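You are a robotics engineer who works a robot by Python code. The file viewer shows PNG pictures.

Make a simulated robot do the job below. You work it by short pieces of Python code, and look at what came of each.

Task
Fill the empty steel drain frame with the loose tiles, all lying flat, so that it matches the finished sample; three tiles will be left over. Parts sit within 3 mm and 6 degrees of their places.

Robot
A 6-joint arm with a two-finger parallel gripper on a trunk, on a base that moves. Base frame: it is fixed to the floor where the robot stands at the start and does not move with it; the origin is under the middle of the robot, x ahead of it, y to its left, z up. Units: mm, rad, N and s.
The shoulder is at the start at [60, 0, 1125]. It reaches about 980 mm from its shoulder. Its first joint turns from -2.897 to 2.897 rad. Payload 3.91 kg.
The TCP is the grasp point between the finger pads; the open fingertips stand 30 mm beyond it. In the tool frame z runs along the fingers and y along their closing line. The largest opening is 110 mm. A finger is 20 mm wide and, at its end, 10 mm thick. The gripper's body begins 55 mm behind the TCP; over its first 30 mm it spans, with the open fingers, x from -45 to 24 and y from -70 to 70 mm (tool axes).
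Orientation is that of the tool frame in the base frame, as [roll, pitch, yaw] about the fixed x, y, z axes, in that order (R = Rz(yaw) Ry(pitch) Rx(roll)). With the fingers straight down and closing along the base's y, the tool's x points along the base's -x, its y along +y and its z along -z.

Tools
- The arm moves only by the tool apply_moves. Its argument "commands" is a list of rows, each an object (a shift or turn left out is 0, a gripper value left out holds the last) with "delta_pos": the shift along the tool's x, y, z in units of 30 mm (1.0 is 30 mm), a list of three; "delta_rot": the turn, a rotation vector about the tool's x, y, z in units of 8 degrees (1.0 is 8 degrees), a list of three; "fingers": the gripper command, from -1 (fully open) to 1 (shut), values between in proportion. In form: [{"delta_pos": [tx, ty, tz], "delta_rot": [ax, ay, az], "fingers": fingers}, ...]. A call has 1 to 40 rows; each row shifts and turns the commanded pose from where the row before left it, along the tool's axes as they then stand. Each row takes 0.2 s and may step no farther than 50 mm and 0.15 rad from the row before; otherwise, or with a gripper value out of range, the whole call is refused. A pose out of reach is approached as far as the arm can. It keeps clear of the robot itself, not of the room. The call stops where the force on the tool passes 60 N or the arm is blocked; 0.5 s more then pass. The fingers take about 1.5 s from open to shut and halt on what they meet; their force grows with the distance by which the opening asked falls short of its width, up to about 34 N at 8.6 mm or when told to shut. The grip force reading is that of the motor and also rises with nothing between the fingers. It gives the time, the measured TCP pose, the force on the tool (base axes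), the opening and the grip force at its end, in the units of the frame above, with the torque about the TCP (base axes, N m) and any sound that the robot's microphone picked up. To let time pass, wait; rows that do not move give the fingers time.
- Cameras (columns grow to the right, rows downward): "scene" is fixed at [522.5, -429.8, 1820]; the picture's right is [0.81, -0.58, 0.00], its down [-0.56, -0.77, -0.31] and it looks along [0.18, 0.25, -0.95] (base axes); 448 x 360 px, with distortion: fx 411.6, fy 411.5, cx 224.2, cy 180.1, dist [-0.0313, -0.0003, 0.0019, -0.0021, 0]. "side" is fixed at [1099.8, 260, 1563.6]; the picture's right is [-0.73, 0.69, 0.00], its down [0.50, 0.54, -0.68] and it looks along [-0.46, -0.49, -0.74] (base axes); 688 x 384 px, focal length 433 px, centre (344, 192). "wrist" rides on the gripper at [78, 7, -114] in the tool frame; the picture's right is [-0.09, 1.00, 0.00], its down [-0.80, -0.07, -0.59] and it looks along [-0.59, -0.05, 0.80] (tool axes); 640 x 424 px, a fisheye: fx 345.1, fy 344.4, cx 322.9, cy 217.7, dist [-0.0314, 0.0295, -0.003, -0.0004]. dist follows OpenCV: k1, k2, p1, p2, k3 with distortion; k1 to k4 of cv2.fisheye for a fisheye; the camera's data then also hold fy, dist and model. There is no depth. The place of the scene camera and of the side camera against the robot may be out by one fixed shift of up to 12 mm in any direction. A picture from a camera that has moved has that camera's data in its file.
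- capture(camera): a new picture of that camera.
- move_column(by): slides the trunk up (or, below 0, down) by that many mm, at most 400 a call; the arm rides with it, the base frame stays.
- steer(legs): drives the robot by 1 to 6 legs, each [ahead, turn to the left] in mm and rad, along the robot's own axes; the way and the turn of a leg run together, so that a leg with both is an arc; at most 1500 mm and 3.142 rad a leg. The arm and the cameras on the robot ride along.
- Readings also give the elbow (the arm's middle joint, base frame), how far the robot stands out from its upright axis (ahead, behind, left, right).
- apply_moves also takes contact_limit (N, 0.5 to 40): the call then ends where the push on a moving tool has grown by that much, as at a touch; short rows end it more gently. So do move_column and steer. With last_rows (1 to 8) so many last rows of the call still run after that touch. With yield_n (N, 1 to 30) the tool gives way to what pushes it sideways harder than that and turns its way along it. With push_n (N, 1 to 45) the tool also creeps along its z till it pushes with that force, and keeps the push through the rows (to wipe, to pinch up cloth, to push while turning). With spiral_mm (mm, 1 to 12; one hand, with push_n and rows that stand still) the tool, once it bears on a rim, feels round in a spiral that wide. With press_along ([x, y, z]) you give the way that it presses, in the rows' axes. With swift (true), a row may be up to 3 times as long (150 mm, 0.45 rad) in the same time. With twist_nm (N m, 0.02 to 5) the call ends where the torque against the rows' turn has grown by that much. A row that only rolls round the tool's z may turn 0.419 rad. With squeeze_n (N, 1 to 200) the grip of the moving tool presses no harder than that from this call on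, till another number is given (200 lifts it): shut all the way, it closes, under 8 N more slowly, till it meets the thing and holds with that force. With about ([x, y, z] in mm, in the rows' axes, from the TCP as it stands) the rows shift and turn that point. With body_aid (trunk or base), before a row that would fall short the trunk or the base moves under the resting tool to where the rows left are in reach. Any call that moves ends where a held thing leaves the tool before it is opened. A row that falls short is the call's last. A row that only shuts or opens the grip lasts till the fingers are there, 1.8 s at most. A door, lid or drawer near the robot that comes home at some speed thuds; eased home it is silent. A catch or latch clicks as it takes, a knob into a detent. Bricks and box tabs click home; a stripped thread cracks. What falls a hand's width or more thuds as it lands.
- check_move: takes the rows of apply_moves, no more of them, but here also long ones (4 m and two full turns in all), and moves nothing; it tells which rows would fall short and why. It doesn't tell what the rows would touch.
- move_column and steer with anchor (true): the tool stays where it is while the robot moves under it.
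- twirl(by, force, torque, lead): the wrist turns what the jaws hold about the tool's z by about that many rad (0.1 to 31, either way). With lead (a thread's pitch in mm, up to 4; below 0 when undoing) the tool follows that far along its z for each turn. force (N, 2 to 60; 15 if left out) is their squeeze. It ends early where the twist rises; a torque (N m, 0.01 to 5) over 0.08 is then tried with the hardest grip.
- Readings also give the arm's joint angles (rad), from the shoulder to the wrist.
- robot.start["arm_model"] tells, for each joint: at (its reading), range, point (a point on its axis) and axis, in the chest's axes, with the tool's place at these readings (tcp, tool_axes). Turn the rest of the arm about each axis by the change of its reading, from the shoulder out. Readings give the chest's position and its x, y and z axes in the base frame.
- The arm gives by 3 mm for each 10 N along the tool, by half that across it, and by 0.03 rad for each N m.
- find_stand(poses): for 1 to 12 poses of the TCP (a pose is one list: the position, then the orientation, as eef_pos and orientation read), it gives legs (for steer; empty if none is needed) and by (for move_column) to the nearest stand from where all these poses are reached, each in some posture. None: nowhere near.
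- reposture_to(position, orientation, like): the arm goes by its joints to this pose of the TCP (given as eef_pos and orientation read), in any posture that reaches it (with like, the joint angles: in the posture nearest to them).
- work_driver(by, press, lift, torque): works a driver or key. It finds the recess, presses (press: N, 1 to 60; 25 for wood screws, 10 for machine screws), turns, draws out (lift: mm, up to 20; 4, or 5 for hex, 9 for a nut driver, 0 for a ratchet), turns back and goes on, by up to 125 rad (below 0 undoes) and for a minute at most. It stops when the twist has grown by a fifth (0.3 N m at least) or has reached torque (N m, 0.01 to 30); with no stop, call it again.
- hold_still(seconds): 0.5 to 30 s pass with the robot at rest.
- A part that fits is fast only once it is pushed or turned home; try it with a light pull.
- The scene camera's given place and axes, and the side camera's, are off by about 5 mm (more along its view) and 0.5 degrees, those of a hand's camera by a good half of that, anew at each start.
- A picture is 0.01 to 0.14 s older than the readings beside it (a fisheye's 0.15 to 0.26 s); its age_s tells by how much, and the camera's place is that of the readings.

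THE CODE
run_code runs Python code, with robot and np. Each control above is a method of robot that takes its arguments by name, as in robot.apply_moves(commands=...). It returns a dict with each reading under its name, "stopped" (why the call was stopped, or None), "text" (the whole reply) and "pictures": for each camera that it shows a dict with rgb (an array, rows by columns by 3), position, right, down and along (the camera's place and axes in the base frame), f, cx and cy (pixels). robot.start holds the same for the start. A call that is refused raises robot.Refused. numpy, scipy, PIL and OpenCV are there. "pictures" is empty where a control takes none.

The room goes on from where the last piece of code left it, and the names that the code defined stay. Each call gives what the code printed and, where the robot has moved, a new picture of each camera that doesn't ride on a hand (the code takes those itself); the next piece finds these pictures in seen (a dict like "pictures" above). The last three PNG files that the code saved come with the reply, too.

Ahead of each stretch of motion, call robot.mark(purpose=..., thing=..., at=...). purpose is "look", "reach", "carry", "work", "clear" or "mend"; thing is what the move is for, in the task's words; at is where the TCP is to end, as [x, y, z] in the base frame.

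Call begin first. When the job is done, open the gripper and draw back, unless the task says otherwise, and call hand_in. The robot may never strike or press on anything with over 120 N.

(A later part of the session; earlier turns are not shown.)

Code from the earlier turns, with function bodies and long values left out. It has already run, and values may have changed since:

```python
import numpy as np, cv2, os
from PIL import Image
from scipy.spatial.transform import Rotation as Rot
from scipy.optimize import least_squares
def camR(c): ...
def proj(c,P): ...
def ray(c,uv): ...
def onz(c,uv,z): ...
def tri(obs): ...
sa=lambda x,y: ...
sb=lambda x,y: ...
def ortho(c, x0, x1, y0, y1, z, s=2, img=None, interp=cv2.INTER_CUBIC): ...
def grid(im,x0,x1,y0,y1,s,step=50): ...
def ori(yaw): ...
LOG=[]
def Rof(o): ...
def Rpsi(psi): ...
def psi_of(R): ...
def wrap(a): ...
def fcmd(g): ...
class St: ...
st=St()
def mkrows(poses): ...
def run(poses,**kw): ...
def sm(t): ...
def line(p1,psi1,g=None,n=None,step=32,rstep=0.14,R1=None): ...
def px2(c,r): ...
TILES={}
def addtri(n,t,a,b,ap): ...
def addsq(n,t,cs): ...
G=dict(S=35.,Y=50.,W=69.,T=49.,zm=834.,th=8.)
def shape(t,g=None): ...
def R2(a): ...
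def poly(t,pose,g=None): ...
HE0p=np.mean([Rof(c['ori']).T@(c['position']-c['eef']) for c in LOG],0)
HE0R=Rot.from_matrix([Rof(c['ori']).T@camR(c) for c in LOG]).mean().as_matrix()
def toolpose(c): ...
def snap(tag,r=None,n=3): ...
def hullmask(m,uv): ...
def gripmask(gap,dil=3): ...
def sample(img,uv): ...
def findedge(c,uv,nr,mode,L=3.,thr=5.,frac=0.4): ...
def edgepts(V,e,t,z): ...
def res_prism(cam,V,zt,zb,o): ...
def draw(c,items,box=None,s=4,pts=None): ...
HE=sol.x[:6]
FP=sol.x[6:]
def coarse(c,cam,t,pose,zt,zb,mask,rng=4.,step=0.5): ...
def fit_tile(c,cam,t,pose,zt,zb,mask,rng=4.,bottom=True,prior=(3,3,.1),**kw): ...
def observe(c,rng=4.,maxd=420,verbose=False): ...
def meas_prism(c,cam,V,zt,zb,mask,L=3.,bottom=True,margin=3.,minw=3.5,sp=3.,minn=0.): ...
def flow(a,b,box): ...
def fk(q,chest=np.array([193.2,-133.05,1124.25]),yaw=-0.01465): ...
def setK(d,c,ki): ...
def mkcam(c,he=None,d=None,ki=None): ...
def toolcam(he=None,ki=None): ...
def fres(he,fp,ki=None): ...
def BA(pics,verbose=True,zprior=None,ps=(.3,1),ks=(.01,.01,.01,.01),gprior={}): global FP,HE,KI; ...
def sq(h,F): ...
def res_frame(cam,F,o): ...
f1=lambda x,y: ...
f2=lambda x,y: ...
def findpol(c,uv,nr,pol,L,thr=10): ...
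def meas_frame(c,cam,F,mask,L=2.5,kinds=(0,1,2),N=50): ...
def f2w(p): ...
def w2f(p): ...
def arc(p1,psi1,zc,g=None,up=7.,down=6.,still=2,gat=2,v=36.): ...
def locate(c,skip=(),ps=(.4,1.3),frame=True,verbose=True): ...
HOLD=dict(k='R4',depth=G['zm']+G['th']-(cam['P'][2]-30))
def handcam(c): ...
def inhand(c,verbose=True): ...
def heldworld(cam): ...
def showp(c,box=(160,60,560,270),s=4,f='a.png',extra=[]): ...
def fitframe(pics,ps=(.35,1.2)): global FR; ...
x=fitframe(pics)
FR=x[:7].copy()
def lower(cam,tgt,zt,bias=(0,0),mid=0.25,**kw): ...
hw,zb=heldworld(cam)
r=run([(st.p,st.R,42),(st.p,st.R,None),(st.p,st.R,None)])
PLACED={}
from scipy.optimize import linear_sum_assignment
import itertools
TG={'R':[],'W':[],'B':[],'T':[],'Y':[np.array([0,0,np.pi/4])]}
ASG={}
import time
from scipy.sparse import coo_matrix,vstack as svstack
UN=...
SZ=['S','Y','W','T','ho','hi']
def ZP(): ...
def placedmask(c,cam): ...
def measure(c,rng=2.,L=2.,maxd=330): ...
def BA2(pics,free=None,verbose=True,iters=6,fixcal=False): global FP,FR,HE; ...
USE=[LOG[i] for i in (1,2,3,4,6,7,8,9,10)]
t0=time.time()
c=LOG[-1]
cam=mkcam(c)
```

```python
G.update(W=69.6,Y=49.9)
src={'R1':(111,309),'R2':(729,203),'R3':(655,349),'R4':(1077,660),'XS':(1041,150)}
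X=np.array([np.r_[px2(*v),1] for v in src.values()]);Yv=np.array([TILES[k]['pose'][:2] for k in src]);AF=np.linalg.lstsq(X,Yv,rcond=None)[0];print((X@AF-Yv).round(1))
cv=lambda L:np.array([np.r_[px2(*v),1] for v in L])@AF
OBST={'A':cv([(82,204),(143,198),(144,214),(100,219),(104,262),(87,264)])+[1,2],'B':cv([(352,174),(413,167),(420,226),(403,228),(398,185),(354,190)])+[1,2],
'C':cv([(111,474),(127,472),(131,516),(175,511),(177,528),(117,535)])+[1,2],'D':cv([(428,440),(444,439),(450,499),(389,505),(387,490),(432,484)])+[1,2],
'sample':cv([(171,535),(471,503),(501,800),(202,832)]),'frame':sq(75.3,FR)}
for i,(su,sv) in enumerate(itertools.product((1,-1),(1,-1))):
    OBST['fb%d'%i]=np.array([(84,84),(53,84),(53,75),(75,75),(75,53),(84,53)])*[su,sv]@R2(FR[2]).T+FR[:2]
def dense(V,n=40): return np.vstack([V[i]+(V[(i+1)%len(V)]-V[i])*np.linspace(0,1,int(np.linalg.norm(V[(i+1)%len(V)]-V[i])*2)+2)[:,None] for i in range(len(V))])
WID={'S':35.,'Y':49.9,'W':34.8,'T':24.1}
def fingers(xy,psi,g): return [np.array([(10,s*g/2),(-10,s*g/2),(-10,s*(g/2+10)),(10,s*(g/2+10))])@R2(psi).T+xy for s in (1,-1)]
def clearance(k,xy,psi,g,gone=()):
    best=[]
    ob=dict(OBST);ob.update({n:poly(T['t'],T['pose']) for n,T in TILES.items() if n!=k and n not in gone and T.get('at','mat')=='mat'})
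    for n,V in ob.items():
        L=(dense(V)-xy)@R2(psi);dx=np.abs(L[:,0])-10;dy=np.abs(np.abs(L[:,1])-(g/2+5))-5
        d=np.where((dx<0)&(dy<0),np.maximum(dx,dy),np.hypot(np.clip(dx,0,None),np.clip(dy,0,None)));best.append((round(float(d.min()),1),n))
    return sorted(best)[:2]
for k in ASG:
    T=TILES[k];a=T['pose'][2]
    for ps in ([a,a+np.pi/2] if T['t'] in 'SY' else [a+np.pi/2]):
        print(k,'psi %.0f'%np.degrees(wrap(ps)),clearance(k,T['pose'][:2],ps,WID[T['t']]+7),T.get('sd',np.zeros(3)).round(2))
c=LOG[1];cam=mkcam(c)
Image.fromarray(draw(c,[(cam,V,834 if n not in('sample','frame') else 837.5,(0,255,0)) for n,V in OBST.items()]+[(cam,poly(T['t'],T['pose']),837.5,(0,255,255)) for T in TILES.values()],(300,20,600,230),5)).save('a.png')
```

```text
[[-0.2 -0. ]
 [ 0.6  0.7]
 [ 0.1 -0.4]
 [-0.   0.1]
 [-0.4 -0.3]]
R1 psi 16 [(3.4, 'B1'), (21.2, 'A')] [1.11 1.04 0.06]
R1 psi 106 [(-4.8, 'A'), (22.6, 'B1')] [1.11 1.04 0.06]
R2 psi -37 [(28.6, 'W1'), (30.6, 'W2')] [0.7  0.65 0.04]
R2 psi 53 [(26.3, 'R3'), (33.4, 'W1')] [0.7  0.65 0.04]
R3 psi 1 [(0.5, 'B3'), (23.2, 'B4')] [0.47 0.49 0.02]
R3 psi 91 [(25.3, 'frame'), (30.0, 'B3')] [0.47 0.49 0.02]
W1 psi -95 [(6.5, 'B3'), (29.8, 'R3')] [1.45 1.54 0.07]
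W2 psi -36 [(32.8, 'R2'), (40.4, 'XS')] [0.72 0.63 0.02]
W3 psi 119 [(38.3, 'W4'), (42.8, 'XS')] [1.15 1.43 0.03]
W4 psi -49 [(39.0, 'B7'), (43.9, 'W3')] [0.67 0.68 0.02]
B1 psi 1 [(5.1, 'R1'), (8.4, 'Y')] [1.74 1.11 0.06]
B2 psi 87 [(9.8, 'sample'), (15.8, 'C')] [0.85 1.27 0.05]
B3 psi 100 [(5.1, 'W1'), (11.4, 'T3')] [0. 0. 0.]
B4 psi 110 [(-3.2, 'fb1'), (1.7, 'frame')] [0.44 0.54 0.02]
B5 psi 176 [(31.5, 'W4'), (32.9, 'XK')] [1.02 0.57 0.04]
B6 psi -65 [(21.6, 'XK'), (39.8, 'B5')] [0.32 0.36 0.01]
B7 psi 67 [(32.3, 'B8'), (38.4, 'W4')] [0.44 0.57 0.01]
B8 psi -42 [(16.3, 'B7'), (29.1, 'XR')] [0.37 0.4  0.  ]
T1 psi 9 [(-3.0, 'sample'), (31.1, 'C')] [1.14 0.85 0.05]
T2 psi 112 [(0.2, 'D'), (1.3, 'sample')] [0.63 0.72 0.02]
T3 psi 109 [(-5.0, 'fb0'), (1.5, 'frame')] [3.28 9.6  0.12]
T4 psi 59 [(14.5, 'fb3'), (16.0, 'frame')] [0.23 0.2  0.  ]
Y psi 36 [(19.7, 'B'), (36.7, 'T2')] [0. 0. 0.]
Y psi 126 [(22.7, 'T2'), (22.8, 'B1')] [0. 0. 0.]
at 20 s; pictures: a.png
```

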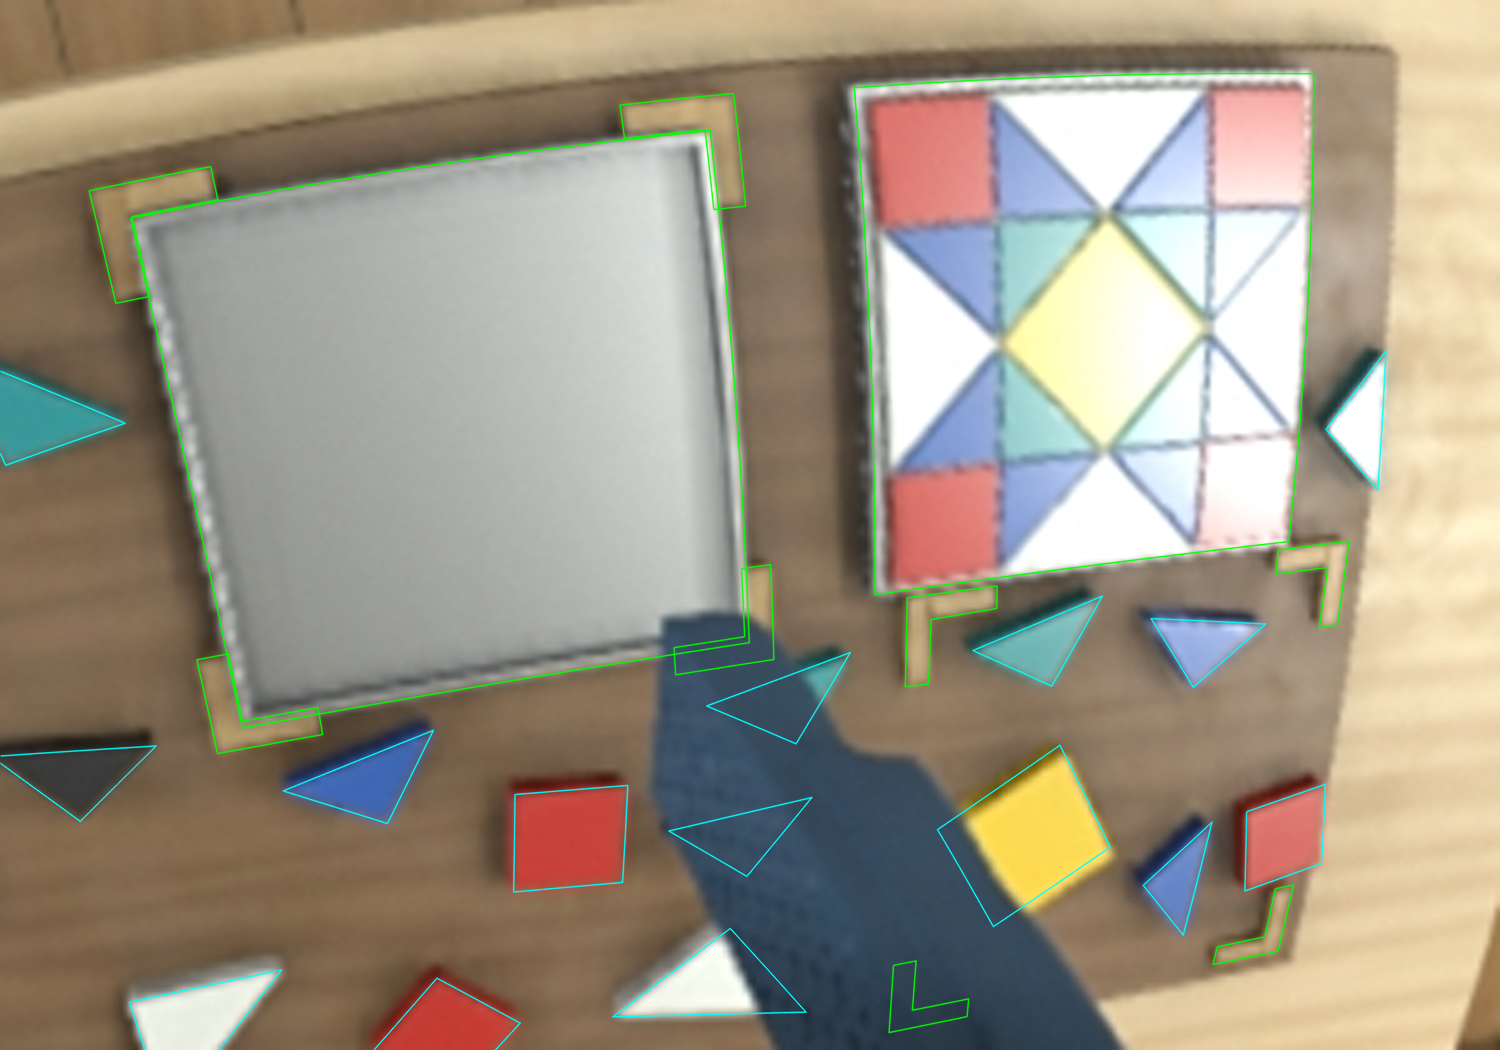

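```python
NAME={'R':'red square tile','W':'white triangle tile','B':'blue triangle tile','T':'teal triangle tile','Y':'yellow square tile'}
def shot(tag,held=False,skip=None,ba=True):
    c=snap(tag);c['placed']=list(PLACED);c['skip']=skip;c['d']=np.zeros(6)
    if held: inhand(c)
    USE.append(c)
    for L in (3.,2.):
        measure(c,rng=2.5,L=L);BA2(USE,verbose=False,iters=4)
    cam=mkcam(c)
    print(' ',tag,'d',c['d'].round(1),'mad %.2f'%c['mad'],'true-cmd',(cam['P']-st.p).round(2),(Rot.from_matrix(cam['R']@st.R.T).as_rotvec()*1000).round(0))
    return c,cam
def near(a,ref,per): return ref+(a-ref+per/2)%per-per/2
def grippsi(k,ref):
    T=TILES[k];return near(T['pose'][2],ref,np.pi/2) if T['t'] in 'SY' else near(T['pose'][2]+np.pi/2,ref,np.pi)
CUR={}
def approach(k,ref,margin=8.,zh=879.):
    T=TILES[k];psi=grippsi(k,np.radians(ref));g=WID[T['t']]+margin;CUR.update(k=k,psi=psi,g=g)
    robot.mark(purpose='reach',thing=NAME[k[0]],at=[float(T['pose'][0]),float(T['pose'][1]),863.8])
    run(arc([*T['pose'][:2],zh],psi,897,g=g,up=8,down=5))
    c,cam=shot(k+'_over');CUR['cam']=cam
    p,o,e=fit_tile(c,cam,T['t'],T['pose'],G['zm']+G['th'],G['zm'],gripmask(c['gap']),2);CUR['pose']=p
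    psi=grippsi(k,psi);print('  tile',T['pose'].round(2),'this view',(p-T['pose']).round(2),len(o),'rms %.2f'%e,'psi %.1f'%np.degrees(psi),'room',clearance(k,p[:2],psi,g))
    it=[(cam,poly(T['t'],p),G['zm']+G['th'],(0,255,255))]+[(cam,V,833.8,(255,255,0)) for V in fingers(p[:2],psi,g)]
    Image.fromarray(draw(c,it,(220,80,430,240),4)).save('a.png')
def grasp(depth=3.75,off=(0,0),sq_n=12,g=None):
    k=CUR['k'];T=TILES[k];cam=CUR['cam'];p=CUR['pose'];psi=grippsi(k,CUR['psi'])
    tg=np.r_[p[:2]+R2(psi)@np.array(off,float),G['zm']+G['th']-depth+30];d=tg-cam['P'];R=Rot.from_euler('z',wrap(psi-psi_of(cam['R']))).as_matrix()@st.R;p0=st.p.copy()
    r=run([(p0+d*[.8,.8,.3],R,g),(p0+d*[1,1,.75],R,None),(p0+d,R,None),(p0+d,R,None),(p0+d,R,0)],squeeze_n=sq_n)
    T['at']='hand';HOLD.clear();HOLD.update(k=k,depth=depth,a=wrap(T['pose'][2]-psi));HOLD['a']=near(0,HOLD['a'],np.pi/2)
    c,cam=shot(k+'_grip',held=True)
    HOLD['depth']=G['zm']+G['th']-(cam['P'][2]-30);print('  depth %.2f'%HOLD['depth']);inhand(c)
    return r['finger_gap']
def carry(off,zh=879.5):
    k=HOLD['k'];T=TILES[k];tgt=ASG[k].copy();w=f2w(tgt+np.r_[off,0]);psi0=psi_of(st.R);rel=HOLD['rel']
    psi=near(w[2]-rel[2],psi0,np.pi/2 if T['t'] in 'SY' else 2*np.pi)
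    tgt[2]=wrap(psi+rel[2]-FR[2]);CUR['tgt']=tgt
    xy=w[:2]-R2(psi)@rel[:2]
    robot.mark(purpose='carry',thing=NAME[k[0]],at=[*map(float,f2w(tgt)[:2]),870.])
    run(arc([*xy,zh],psi,899,up=8,down=5))
    return look(k+'_hover')
def fr_str(p): return '(%.2f, %.2f, %.2f deg)'%(p[0],p[1],np.degrees(wrap(p[2])))
def look(tag,f='b.png'):
    c,cam=shot(tag,held=True);CUR['cam']=cam;hw,zb=heldworld(cam);CUR['hw']=hw
    print('  held - place',fr_str(w2f(hw)-CUR['tgt']),'bottom z %.1f'%zb,'tips z %.1f'%(cam['P'][2]-30),'mean F',st.r.get('mean force'))
    showp(c,(200,70,450,250),4,f,extra=[(cam,poly(T['t'],T['pose']),ZP(),(255,255,0)) for T in PLACED.values()])
    return c,cam
def release(extra=7.):
    k=HOLD['k'];robot.mark(purpose='clear',thing=NAME[k[0]],at=st.p.tolist())
    run([(st.p,st.R,WID[TILES[k]['t']]+extra),(st.p,st.R,None)])
    PLACED[k]=dict(t=TILES[k]['t'],pose=CUR['hw'].copy(),p0=CUR['hw'].copy(),tgt=CUR['tgt']);TILES[k]['at']='frame'
    c,cam=shot(k+'_rel');report()
    showp(c,(200,70,450,250),4,'c.png',extra=[(cam,poly(T['t'],T['pose']),ZP(),(255,255,0)) for T in PLACED.values()])
def report(): print('  placed:','; '.join(k+' '+fr_str(w2f(T['pose'])-T['tgt']) for k,T in PLACED.items()))
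approach('R2',-37)
```

```text
t 22.6 cmd [ 872.1 -202.8  879. ] psi -37.2 err [-2.1 -0.6  1. ] [-4.  1. -1.] F [0.1, 0.5, -0.2] gap 42.8 0.1 stop None
  R2_over d [-0.1  0.3  0.7 -0.3  0.3 -0.3] mad 0.26 true-cmd [-1.31 -0.01  0.94] [-3.  1. -0.]
  tile [ 872.15 -202.88   -0.66] this view [-0.03  0.02 -0.  ] 97 rms 0.50 psi -38.0 room [(29.9, 'W1'), (30.2, 'W2')]
at 23 s; pictures: scene, side, a.png
```

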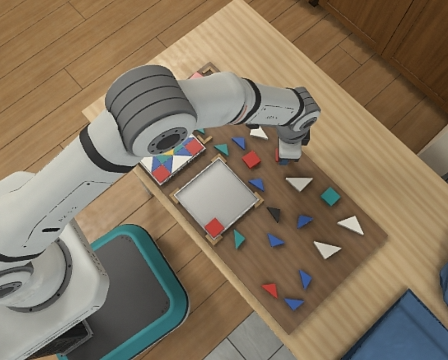

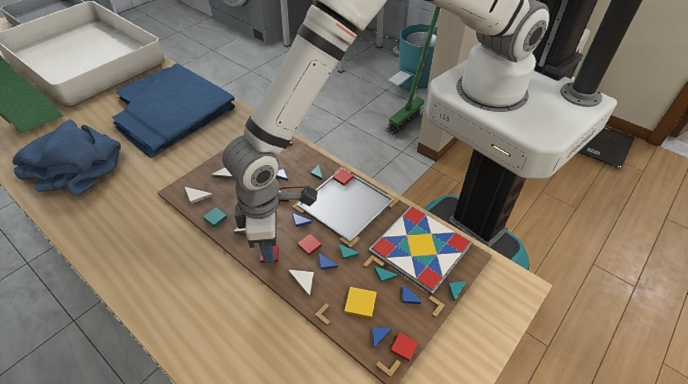

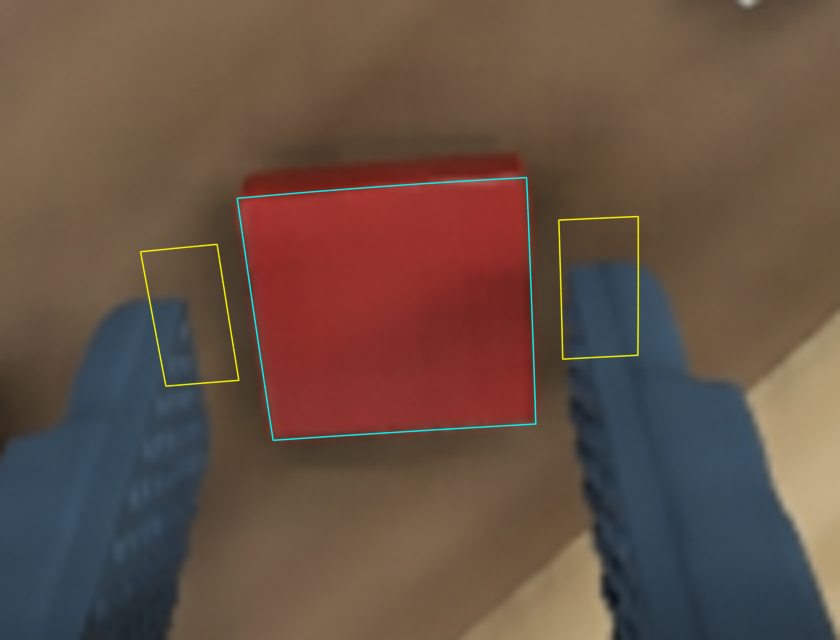

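```python
gap=grasp()
assert 33<gap<36
c,cam=carry((-2.2,2.2))
```

```text
t 24.7 cmd [ 873.4 -202.8  862.9] psi -38.0 err [-1.4  1.3  1.3] [-6.  3.  4.] F [-0.3, 0.2, 0.7] gap 34.6 9.5 stop None
inhand [-0.06 -0.21] -0.97 deg 76 rms 0.58
  R2_grip d [-0.4 -0.1 -0.1  0.8  0.   0.7] mad 0.22 true-cmd [-1.1   0.34  0.36] [-4.  3.  5.]
  depth 4.36
inhand [-0.34 -0.2 ] -1.20 deg 77 rms 0.62
t 27.0 cmd [ 726.9 -241.8  879.5] psi -82.5 err [-0.8  0.3  0.2] [-6.  3.  5.] F [-0.3, -0.1, 0.0] gap 34.6 9.8 stop None
inhand [-0.28 -0.18] -0.55 deg 70 rms 0.65
  R2_hover d [-0.   0.4  0.3  0.7  0.3 -1.3] mad 0.33 true-cmd [-0.69 -0.54 -0.1 ] [-4.  2.  2.]
  held - place (-2.95, 1.67, 0.78 deg) bottom z 844.5 tips z 849.4 mean F [0.22, -0.05, -0.4]
at 27 s; pictures: scene, side, b.png
```

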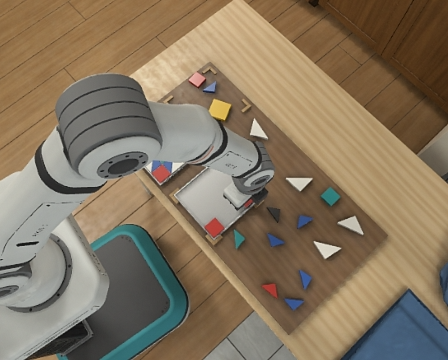

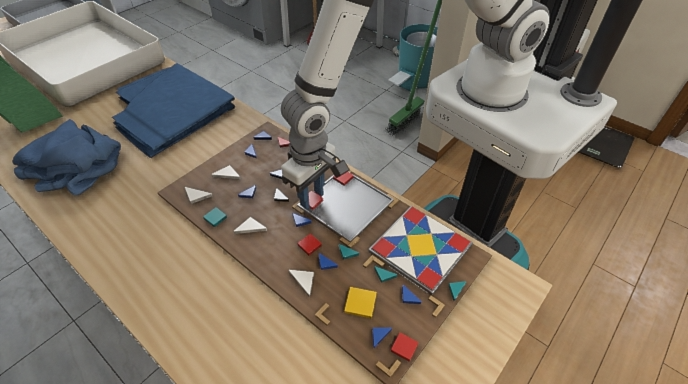

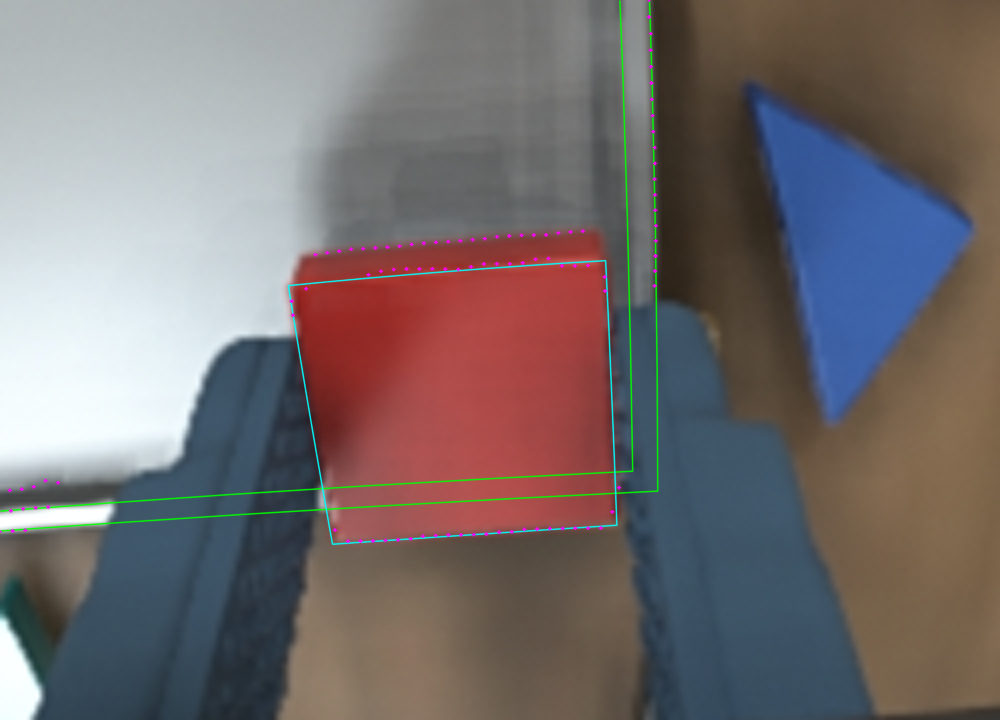

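```python
def inhand(c,verbose=True):
    k=HOLD['k'];t=TILES[k]['t'];zt=-30+HOLD['depth'];hc=handcam(c)
    p0=np.array([0,0,HOLD.get('a',0.)])
    if 'rel' in HOLD: p0[:2]=HOLD['rel'][:2]
    m=gripmask(c['gap']+1,1);p=coarse(c,hc,t,p0,zt,zt-G['th'],m,2.5);p=p0.copy() if p is None else p
    for L in (3.,2.,1.75):
        o=meas_prism(c,hc,poly(t,p),zt,zt-G['th'],m,L)
        s=least_squares(lambda x:np.r_[res_prism(hc,poly(t,x),zt,zt-G['th'],o),(x[:2]-p0[:2])/[6,2]],p,loss='soft_l1',f_scale=.3,x_scale=[1,1,.05]);free=s.x
        a=p0[2]+wrap(free[2]-p0[2])*(0.25 if abs(wrap(free[2]-p0[2]))<.03 else 1)
        s=least_squares(lambda x:np.r_[res_prism(hc,poly(t,np.r_[x,a]),zt,zt-G['th'],o),(x-p0[:2])/[6,2]],free[:2],loss='soft_l1',f_scale=.3);p=np.r_[s.x,a]
    HOLD['rel']=p;c['ho']=o
    if verbose: print('  inhand',p[:2].round(2),'free fit %.2f deg'%np.degrees(wrap(free[2]-p0[2])),len(o),'rms %.2f'%s.fun.std())
    V=poly(t,p);m=gripmask(c['gap']);hm=np.zeros_like(m)
    hullmask(hm,proj(hc,[[*v,z] for v in V for z in (zt,zt-G['th'])]))
    c['mask']=m|cv2.dilate(hm,np.ones((7,7),np.uint8))
    return p
def setdown(zt,bias=(0,0),mid=.25):
    lower(CUR['cam'],CUR['tgt'],zt,bias,mid)
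    c,cam=look(HOLD['k']+'_low');e=w2f(CUR['hw'])-CUR['tgt'];e[:2]-=bias;F=np.array(st.r.get('mean force',[0,0,0]))
    ok=np.hypot(*e[:2])<.75 and abs(wrap(e[2]))<.02 and np.linalg.norm(F)<2.2
    print('  ok' if ok else '  NOT OK');return ok
inhand(c)
if setdown(868.3,(.2,-.2)): release()
```

```text
inhand [-0.28  1.01] free fit -0.54 deg 67 rms 0.68
lower by [  2.16  -1.67 -11.1 ] turn -1.20
t 28.1 cmd [ 729.  -243.5  868.4] psi -83.7 err [-0.8 -0.5  1.1] [-5. -1.  4.] F [-1.2, -0.3, -0.7] gap 34.6 9.6 stop None
  inhand [-0.53 -0.25] free fit -0.22 deg 74 rms 0.56
  R2_low d [0.2 0.7 0.1 0.7 0.7 0.4] mad 0.28 true-cmd [-0.05 -0.02  0.26] [-3. -1.  4.]
  held - place (-0.18, 0.60, 0.19 deg) bottom z 833.8 tips z 838.7 mean F [-0.02, -0.28, -0.27]
  NOT OK
at 28 s; pictures: scene, side, b.png
```

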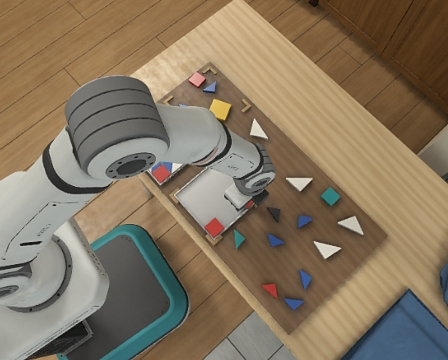

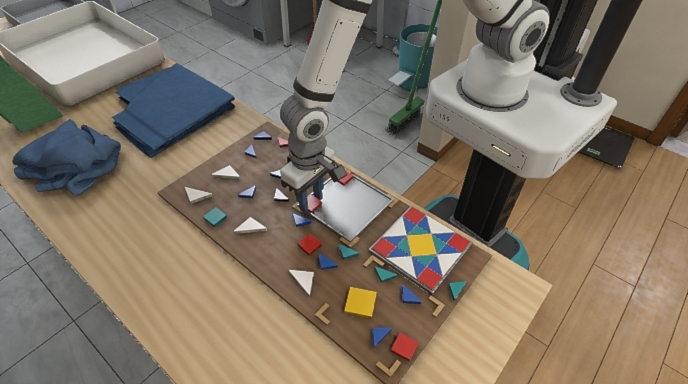

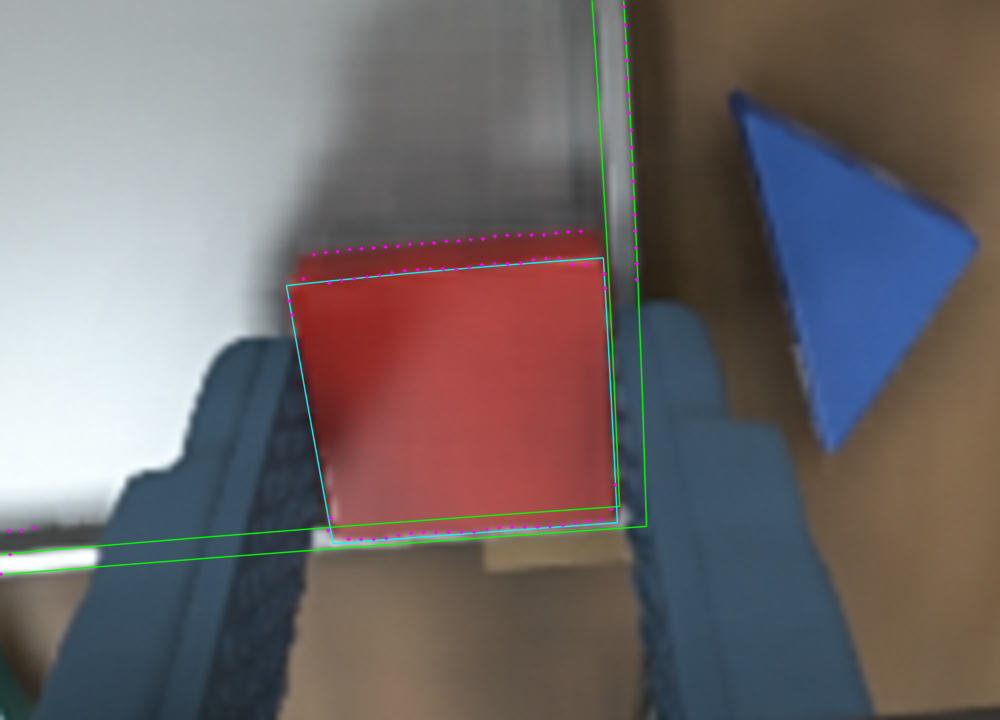

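```python
def inhand(c,verbose=True):
    k=HOLD['k'];t=TILES[k]['t'];zt=-30+HOLD['depth'];hc=handcam(c)
    p0=np.array([0,-.1,HOLD.get('a',0.)]);p=p0.copy()
    if 'rel' in HOLD: p[0]=HOLD['rel'][0]
    m=gripmask(c['gap']+1,1);sy=.12 if t in 'SY' else .4
    for L in (4.,2.5,1.75):
        o=meas_prism(c,hc,poly(t,p),zt,zt-G['th'],m,L)
        s=least_squares(lambda x:np.r_[res_prism(hc,poly(t,x),zt,zt-G['th'],o),(x[:2]-p0[:2])/[6,sy*2]],p,loss='soft_l1',f_scale=.3,x_scale=[1,1,.05]);free=s.x
        a=p0[2]+wrap(free[2]-p0[2])*(0.25 if abs(wrap(free[2]-p0[2]))<.03 else 1)
        s=least_squares(lambda x:np.r_[res_prism(hc,poly(t,np.r_[x,a]),zt,zt-G['th'],o),(x-p0[:2])/[6,sy*2]],free[:2],loss='soft_l1',f_scale=.3);p=np.r_[s.x,a]
    HOLD['rel']=p;c['ho']=o;c['rel']=p
    if verbose: print('  inhand',p[:2].round(2),'free fit %.2f deg'%np.degrees(wrap(free[2]-p0[2])),len(o),'rms %.2f'%s.fun.std())
    V=poly(t,p);m=gripmask(c['gap']);hm=np.zeros_like(m)
    hullmask(hm,proj(hc,[[*v,z] for v in V for z in (zt,zt-G['th'])]))
    c['mask']=m|cv2.dilate(hm,np.ones((7,7),np.uint8))
    return p
def release(extra=7.,bias=None):
    k=HOLD['k'];pre=[]
    if bias is not None:
        d=f2w(CUR['tgt']+np.r_[bias,0])-CUR['hw'];d[2]=0;print('  last shift',d[:2].round(2))
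        pre=[(st.p+d,st.R,None),(st.p+d,st.R,None)];CUR['hw']=CUR['hw']+d
        run(pre)
    robot.mark(purpose='clear',thing=NAME[k[0]],at=st.p.tolist())
    run([(st.p,st.R,WID[TILES[k]['t']]+extra),(st.p,st.R,None)])
    PLACED[k]=dict(t=TILES[k]['t'],pose=CUR['hw'].copy(),p0=CUR['hw'].copy(),tgt=CUR['tgt']);TILES[k]['at']='frame'
    c,cam=shot(k+'_rel');report()
    showp(c,(200,70,450,250),4,'c.png',extra=[(cam,poly(T['t'],T['pose']),ZP(),(255,255,0)) for T in PLACED.values()])
release(bias=(.2,-.2))
approach('R3',-89)
```

```text
last shift [ 0.46 -0.76]
t 28.6 cmd [ 729.5 -244.2  868.4] psi -83.7 err [-1.2  0.3  1.1] [-5. -1.  4.] F [-0.7, 0.3, -0.5] gap 34.6 9.4 stop None
t 29.4 cmd [ 729.5 -244.2  868.4] psi -83.7 err [-1.7 -0.4  0.4] [-5. -1.  4.] F [-0.1, 0.0, 0.1] gap 41.5 0.0 stop None
  R2_rel d [0.6 0.7 0.1 0.5 0.8 0.4] mad 0.32 true-cmd [-1.03 -0.2  -0.02] [-2. -1.  4.]
  placed: R4 (-0.39, 0.26, -0.01 deg); R2 (-0.22, 0.31, 0.49 deg)
t 31.4 cmd [ 799.4 -165.7  879. ] psi -89.6 err [-2.9 -0.6  0. ] [ 1. -4.  0.] F [-0.1, 0.6, 0.1] gap 42.6 0.2 stop None
  R3_over d [ 0.8  0.2 -0.9 -0.3  0.3  1.5] mad 0.28 true-cmd [-1.52 -0.57 -0.23] [ 1. -4.  2.]
  tile [ 799.22 -165.67    0.01] this view [ 0.01  0.03 -0.  ] 97 rms 0.54 psi -89.6 room [(24.7, 'frame'), (28.8, 'B3')]
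at 31 s; pictures: scene, side, c.png, a.png
```

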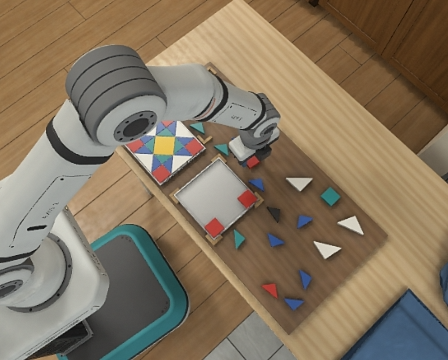

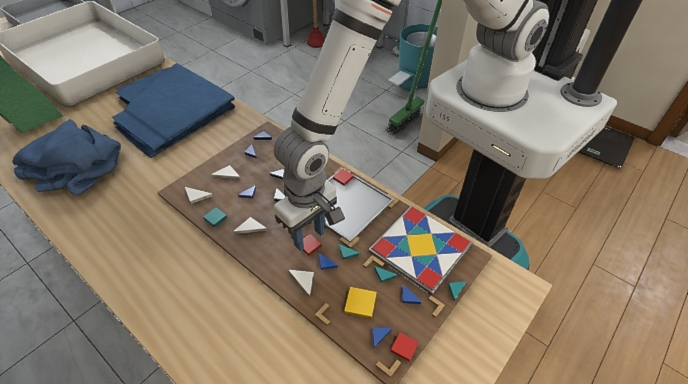

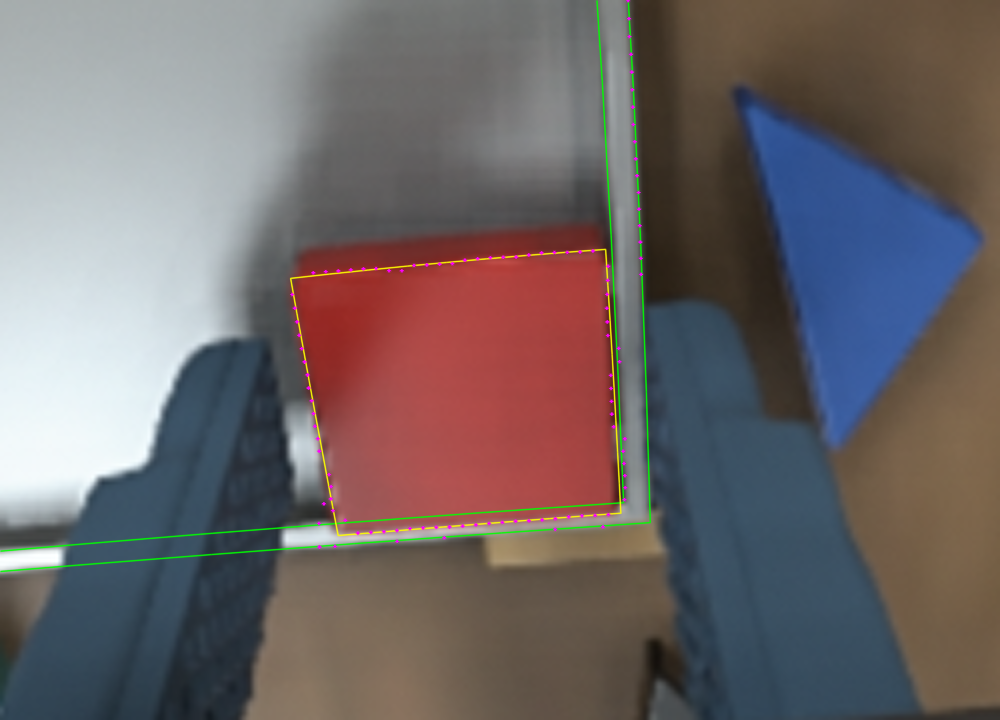

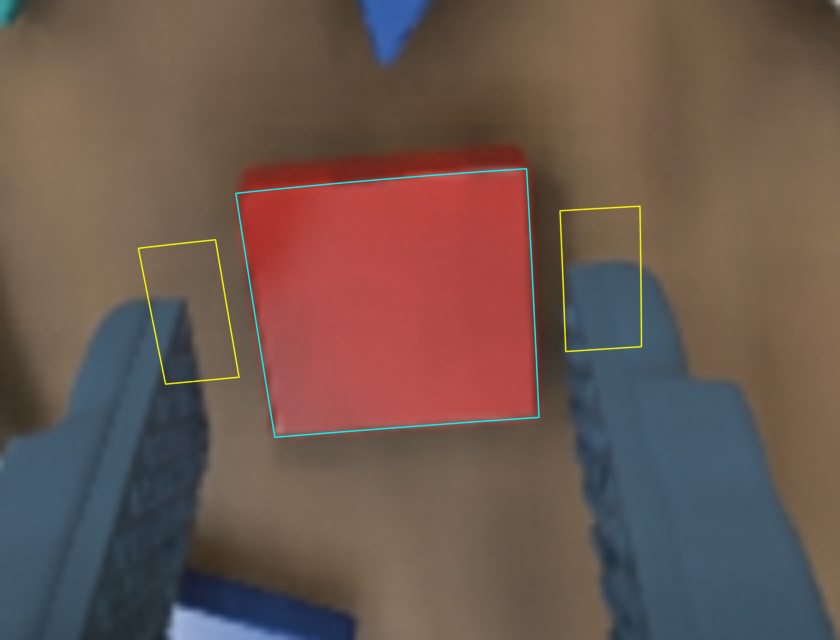

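```python
gap=grasp(3.6)
assert 33<gap<36
c,cam=carry((2.5,-2.5))
e=w2f(CUR['hw'])-CUR['tgt']
if 1<e[0]<5 and -5<e[1]<-1:
    if setdown(868.4,(-.4,.4)): release()
```

```text
t 33.5 cmd [ 800.7 -165.1  864.3] psi -89.7 err [-1.7  0.7  0.7] [ 3. -2.  5.] F [0.0, 0.1, 1.7] gap 34.7 9.5 stop None
  inhand [-0.24 -0.04] free fit 0.34 deg 74 rms 0.50
  R3_grip d [ 0.6 -0.3  0.   0.3  0.2  0.4] mad 0.23 true-cmd [-0.7  -0.33  0.48] [ 3. -2.  4.]
  depth 2.90
  inhand [ 0.11 -0.08] free fit 0.15 deg 74 rms 0.51
t 35.8 cmd [ 612.2 -150.4  879.5] psi -83.7 err [-2.5 -0.3  0.8] [ 0. -3.  2.] F [0.4, 0.6, 0.0] gap 34.7 9.7 stop None
  inhand [ 0.1  -0.07] free fit 0.06 deg 68 rms 0.45
  R3_hover d [ 0.3 -0.1  0.2 -0.3 -0.   1.1] mad 0.26 true-cmd [-1.91 -0.91  0.37] [ 2. -4.  2.]
  held - place (0.67, -3.18, 0.11 deg) bottom z 843.8 tips z 849.9 mean F [0.21, 0.42, -0.5]
at 36 s; pictures: scene, side, b.png
```

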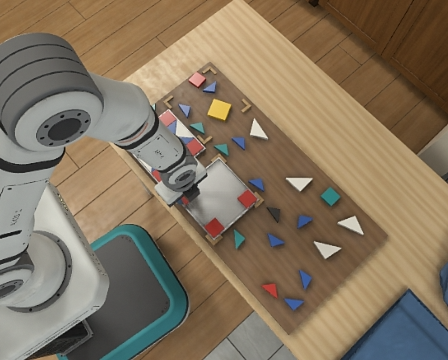

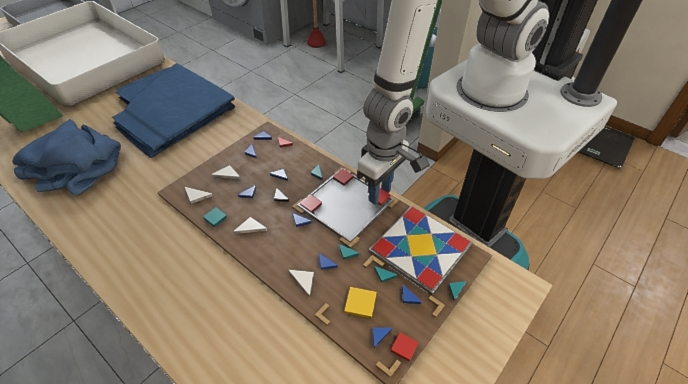

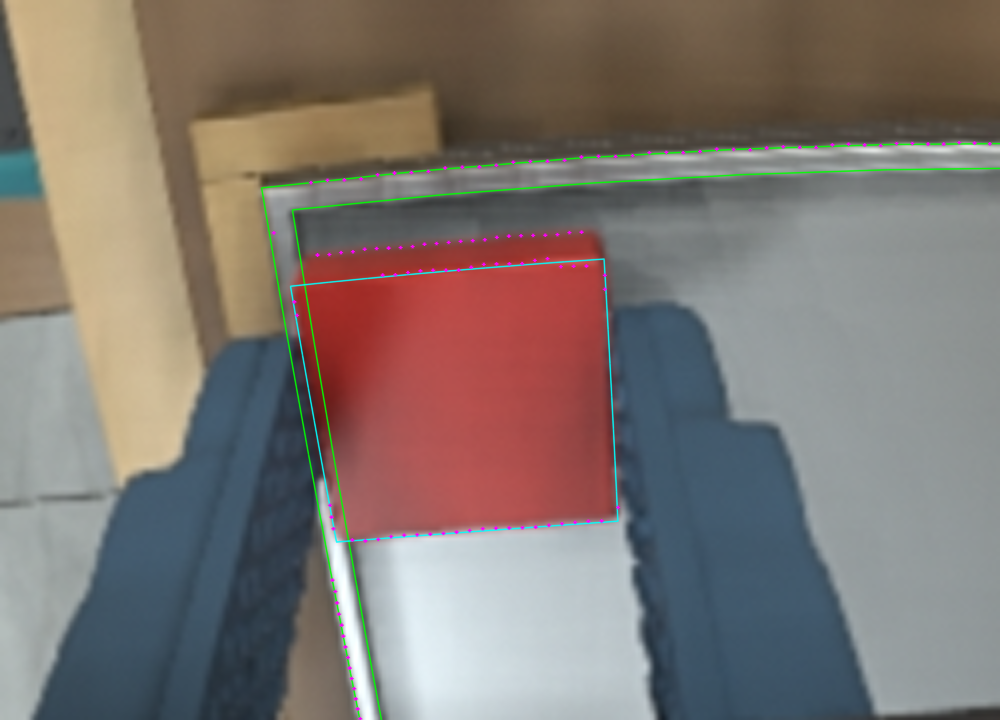

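```python
st.p=st.p+[-1.3,-.3,.4]
if setdown(868.5,(-.3,.4),mid=.1):
    release(); approach('R1',16,margin=6.5)
```

```text
lower by [ -1.36   3.45 -11.37] turn -0.11
t 36.9 cmd [ 609.6 -147.2  868.5] psi -83.8 err [ 0.5 -0.4  1.6] [ 0. -3.  4.] F [0.6, -0.9, 4.4] gap 34.7 9.9 stop None
  inhand [-0.23 -0.03] free fit 0.66 deg 73 rms 0.48
  R3_low d [ 0.5  0.2  0.1  0.3 -0.3  0.9] mad 0.25 true-cmd [ 0.55 -0.88  0.77] [ 1. -3.  4.]
  held - place (0.95, 0.33, 0.24 deg) bottom z 833.2 tips z 839.3 mean F [-0.27, -0.82, 3.17]
  NOT OK
at 37 s; pictures: scene, side, b.png
```

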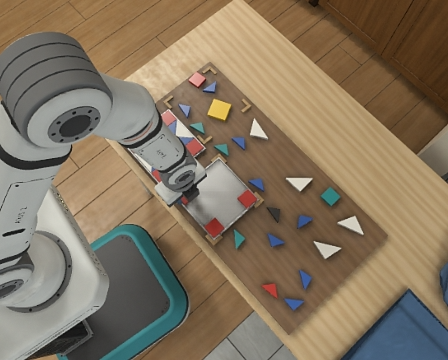

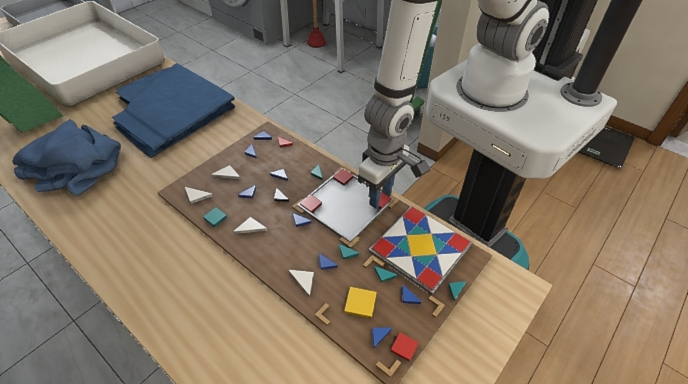

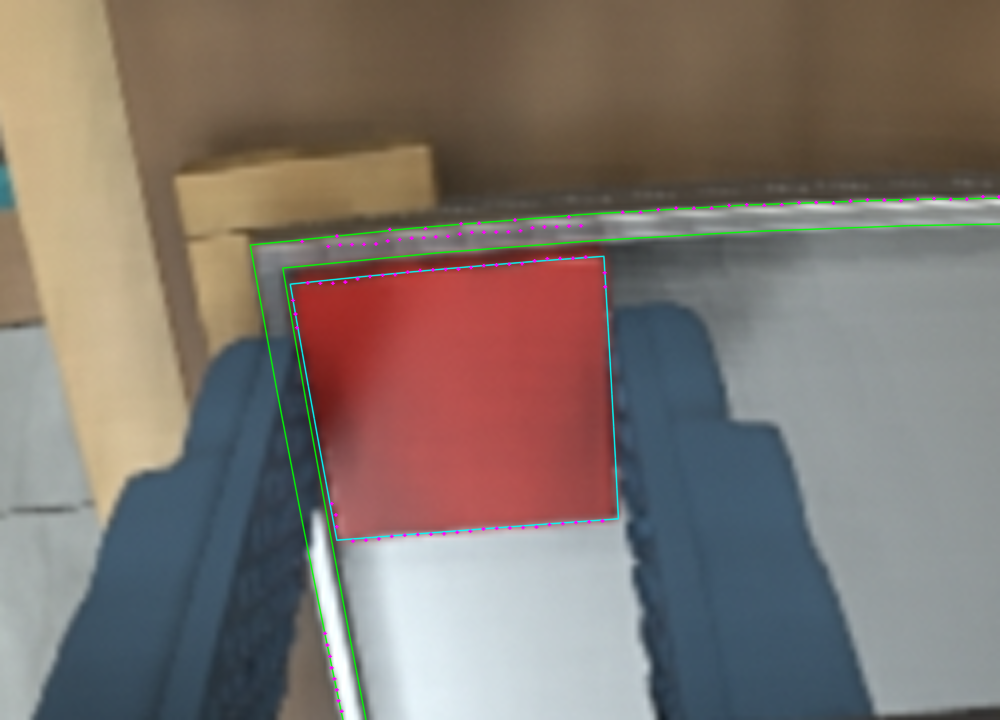

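```python
def depthfit(c,t,rel,d0):
    hc=handcam(c);o=c['ho'];o=o[o[:,2]>0] if c['tag'].endswith('low') else o
    s=least_squares(lambda x:res_prism(hc,poly(t,x[:3]),-30+x[3],-30+x[3]-9,o),np.r_[rel,d0],loss='soft_l1',f_scale=.3,x_scale=[1,1,.05,1]);return s.x.round(2),s.fun.std().round(2)
for q in LOG:
    if 'ho' in q: print(q['tag'],depthfit(q,'S',[0,0,0],3.5),mkcam(q)['P'].round(1),q['eef'])
print(FR,G)
ims=[draw(q,[],(260,115,380,220),5) for q in LOG if q['tag'] in('R3_grip','R3_hover','R3_low')]
Image.fromarray(np.hstack(ims)).save('a.png')
Image.fromarray(seen['side']['rgb'][150:240,340:420]).resize((960,1080),Image.BICUBIC).save('b.png')
print(flow(LOG[-2]['rgb'],LOG[-1]['rgb'],(290,190,345,215)))
```

```text
R4_grip (array([-0.67,  0.06,  0.  ,  5.08]), np.float64(0.42)) [ 645.  -377.   863.8] [ 644.  -376.9  864.2]
R4_hover (array([-0.39,  0.11,  0.  ,  4.52]), np.float64(0.5)) [ 622.9 -253.1  877.7] [ 622.4 -253.6  878.7]
R4_low (array([-1.03,  0.14,  0.  ,  5.5 ]), np.float64(0.24)) [ 621.6 -255.2  868.2] [ 621.1 -255.2  868.8]
R2_grip (array([-0.44, -0.22, -0.01,  3.99]), np.float64(0.56)) [ 871.9 -202.7  863.1] [ 872.  -201.5  864.2]
R2_hover (array([-0.44,  1.05, -0.01,  4.14]), np.float64(0.65)) [ 725.8 -242.6  879.5] [ 726.1 -241.5  879.7]
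R2_low (array([-0.55, -0.3 , -0.  ,  3.59]), np.float64(0.5)) [ 728.6 -243.7  868.7] [ 728.2 -244.   869.5]
R3_grip (array([ 0.27, -0.04,  1.57,  2.5 ]), np.float64(0.52)) [ 800.  -165.4  864.7] [ 799.  -164.4  865. ]
R3_hover (array([ 0.47, -0.13,  1.57,  2.08]), np.float64(0.45)) [ 610.2 -151.3  879.9] [ 609.7 -150.7  880.3]
R3_low (array([-0.27,  0.13,  1.58,  3.2 ]), np.float64(0.22)) [ 610.1 -148.1  869.3] [ 610.1 -147.6  870.1]
[ 668.9319 -195.9143    0.1118   75.2404   71.9583  837.7931  832.1074] {'S': np.float64(34.840117413166936), 'Y': np.float64(49.9), 'W': np.float64(69.52096999731876), 'T': np.float64(47.86071231808825), 'zm': np.float64(828.6838955370647), 'th': np.float64(9.028934778244098), 'bias': np.float64(0.008635668188086983), 'thp': np.float64(9.449113421821973)}
[-3.0244  0.1937]
at 37 s; pictures: a.png, b.png
```

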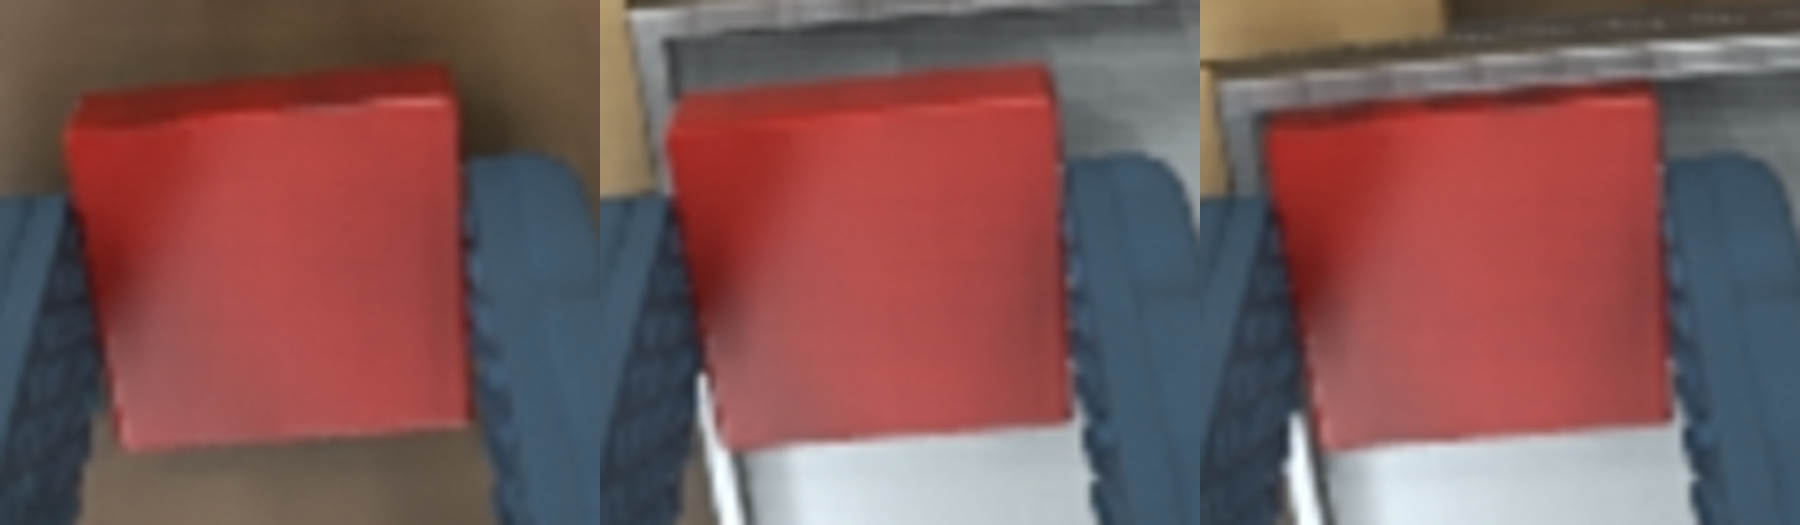

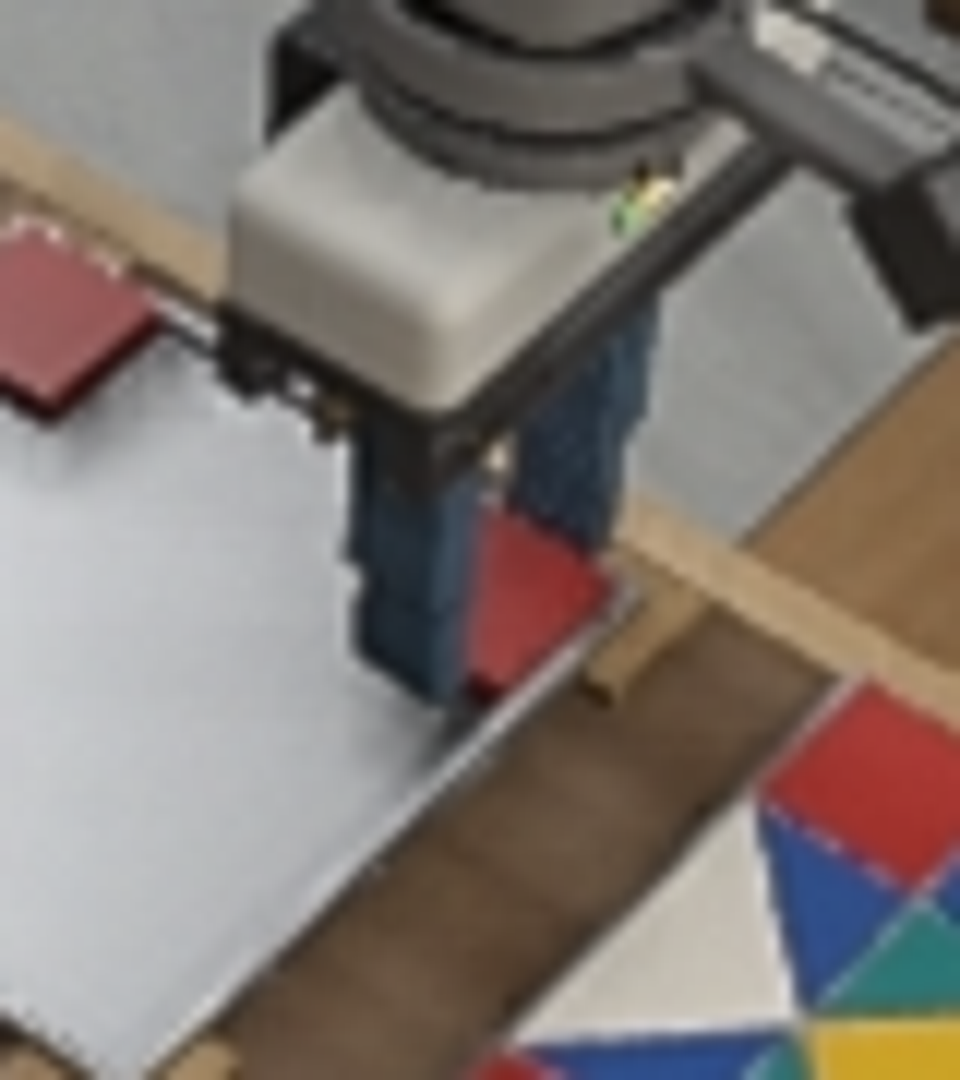

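```python
HOLD['depth']=2.6
d=np.r_[R2(FR[2])@np.array([-1.3,-.2]),1.3]
p0=st.p.copy()
run([(p0+d*[.3,.3,1],st.R,None),(p0+d,st.R,None),(p0+d,st.R,None),(p0+d,st.R,None)])
c,cam=look('R3_low2')
e=w2f(CUR['hw'])-CUR['tgt']
if np.hypot(*e[:2])<.9:
    release(); approach('R1',16,margin=6.5)
```

```text
t 37.8 cmd [ 608.3 -147.6  869.8] psi -83.8 err [ 0.1  0.7 -0.4] [ 2. -2.  4.] F [0.1, 0.0, 0.8] gap 34.7 9.7 stop None
  inhand [-0.05 -0.14] free fit 0.47 deg 73 rms 0.38
  R3_low2 d [ 0.4 -0.5  0.4  0.1 -0.2  0.6] mad 0.24 true-cmd [ 0.55 -0.3  -0.5 ] [ 2. -4.  3.]
  held - place (-0.35, 0.48, 0.13 deg) bottom z 832.9 tips z 839.3 mean F [-0.26, 0.22, 1.17]
t 38.6 cmd [ 608.3 -147.6  869.8] psi -83.8 err [ 0.1  0.8 -0.7] [ 2. -2.  4.] F [0.2, 0.5, 0.4] gap 42.0 0.0 stop None
  R3_rel d [ 0.3 -0.5  0.3  0.4 -0.3  0.4] mad 0.27 true-cmd [ 0.52 -0.25 -0.86] [ 2. -4.  3.]
  placed: R4 (-0.45, 0.13, -0.02 deg); R2 (-0.39, 0.15, 0.28 deg); R3 (-0.51, 0.20, 0.03 deg)
t 42.7 cmd [817.3 107.1 879. ] psi 15.8 err [ 0.  -1.2 -0.2] [-4. -2.  2.] F [0.6, -0.3, 0.6] gap 42.0 0.1 stop None
  R1_over d [0.2 0.4 0.1 0.2 0.1 0.6] mad 0.35 true-cmd [ 0.16 -0.49 -0.82] [-2. -2.  2.]
  tile [817.67 106.6    0.29] this view [-0.   -0.01  0.  ] 97 rms 0.36 psi 16.8 room [(3.9, 'B1'), (21.6, 'A')]
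at 43 s; pictures: scene, side, b.png, c.png, a.png
```

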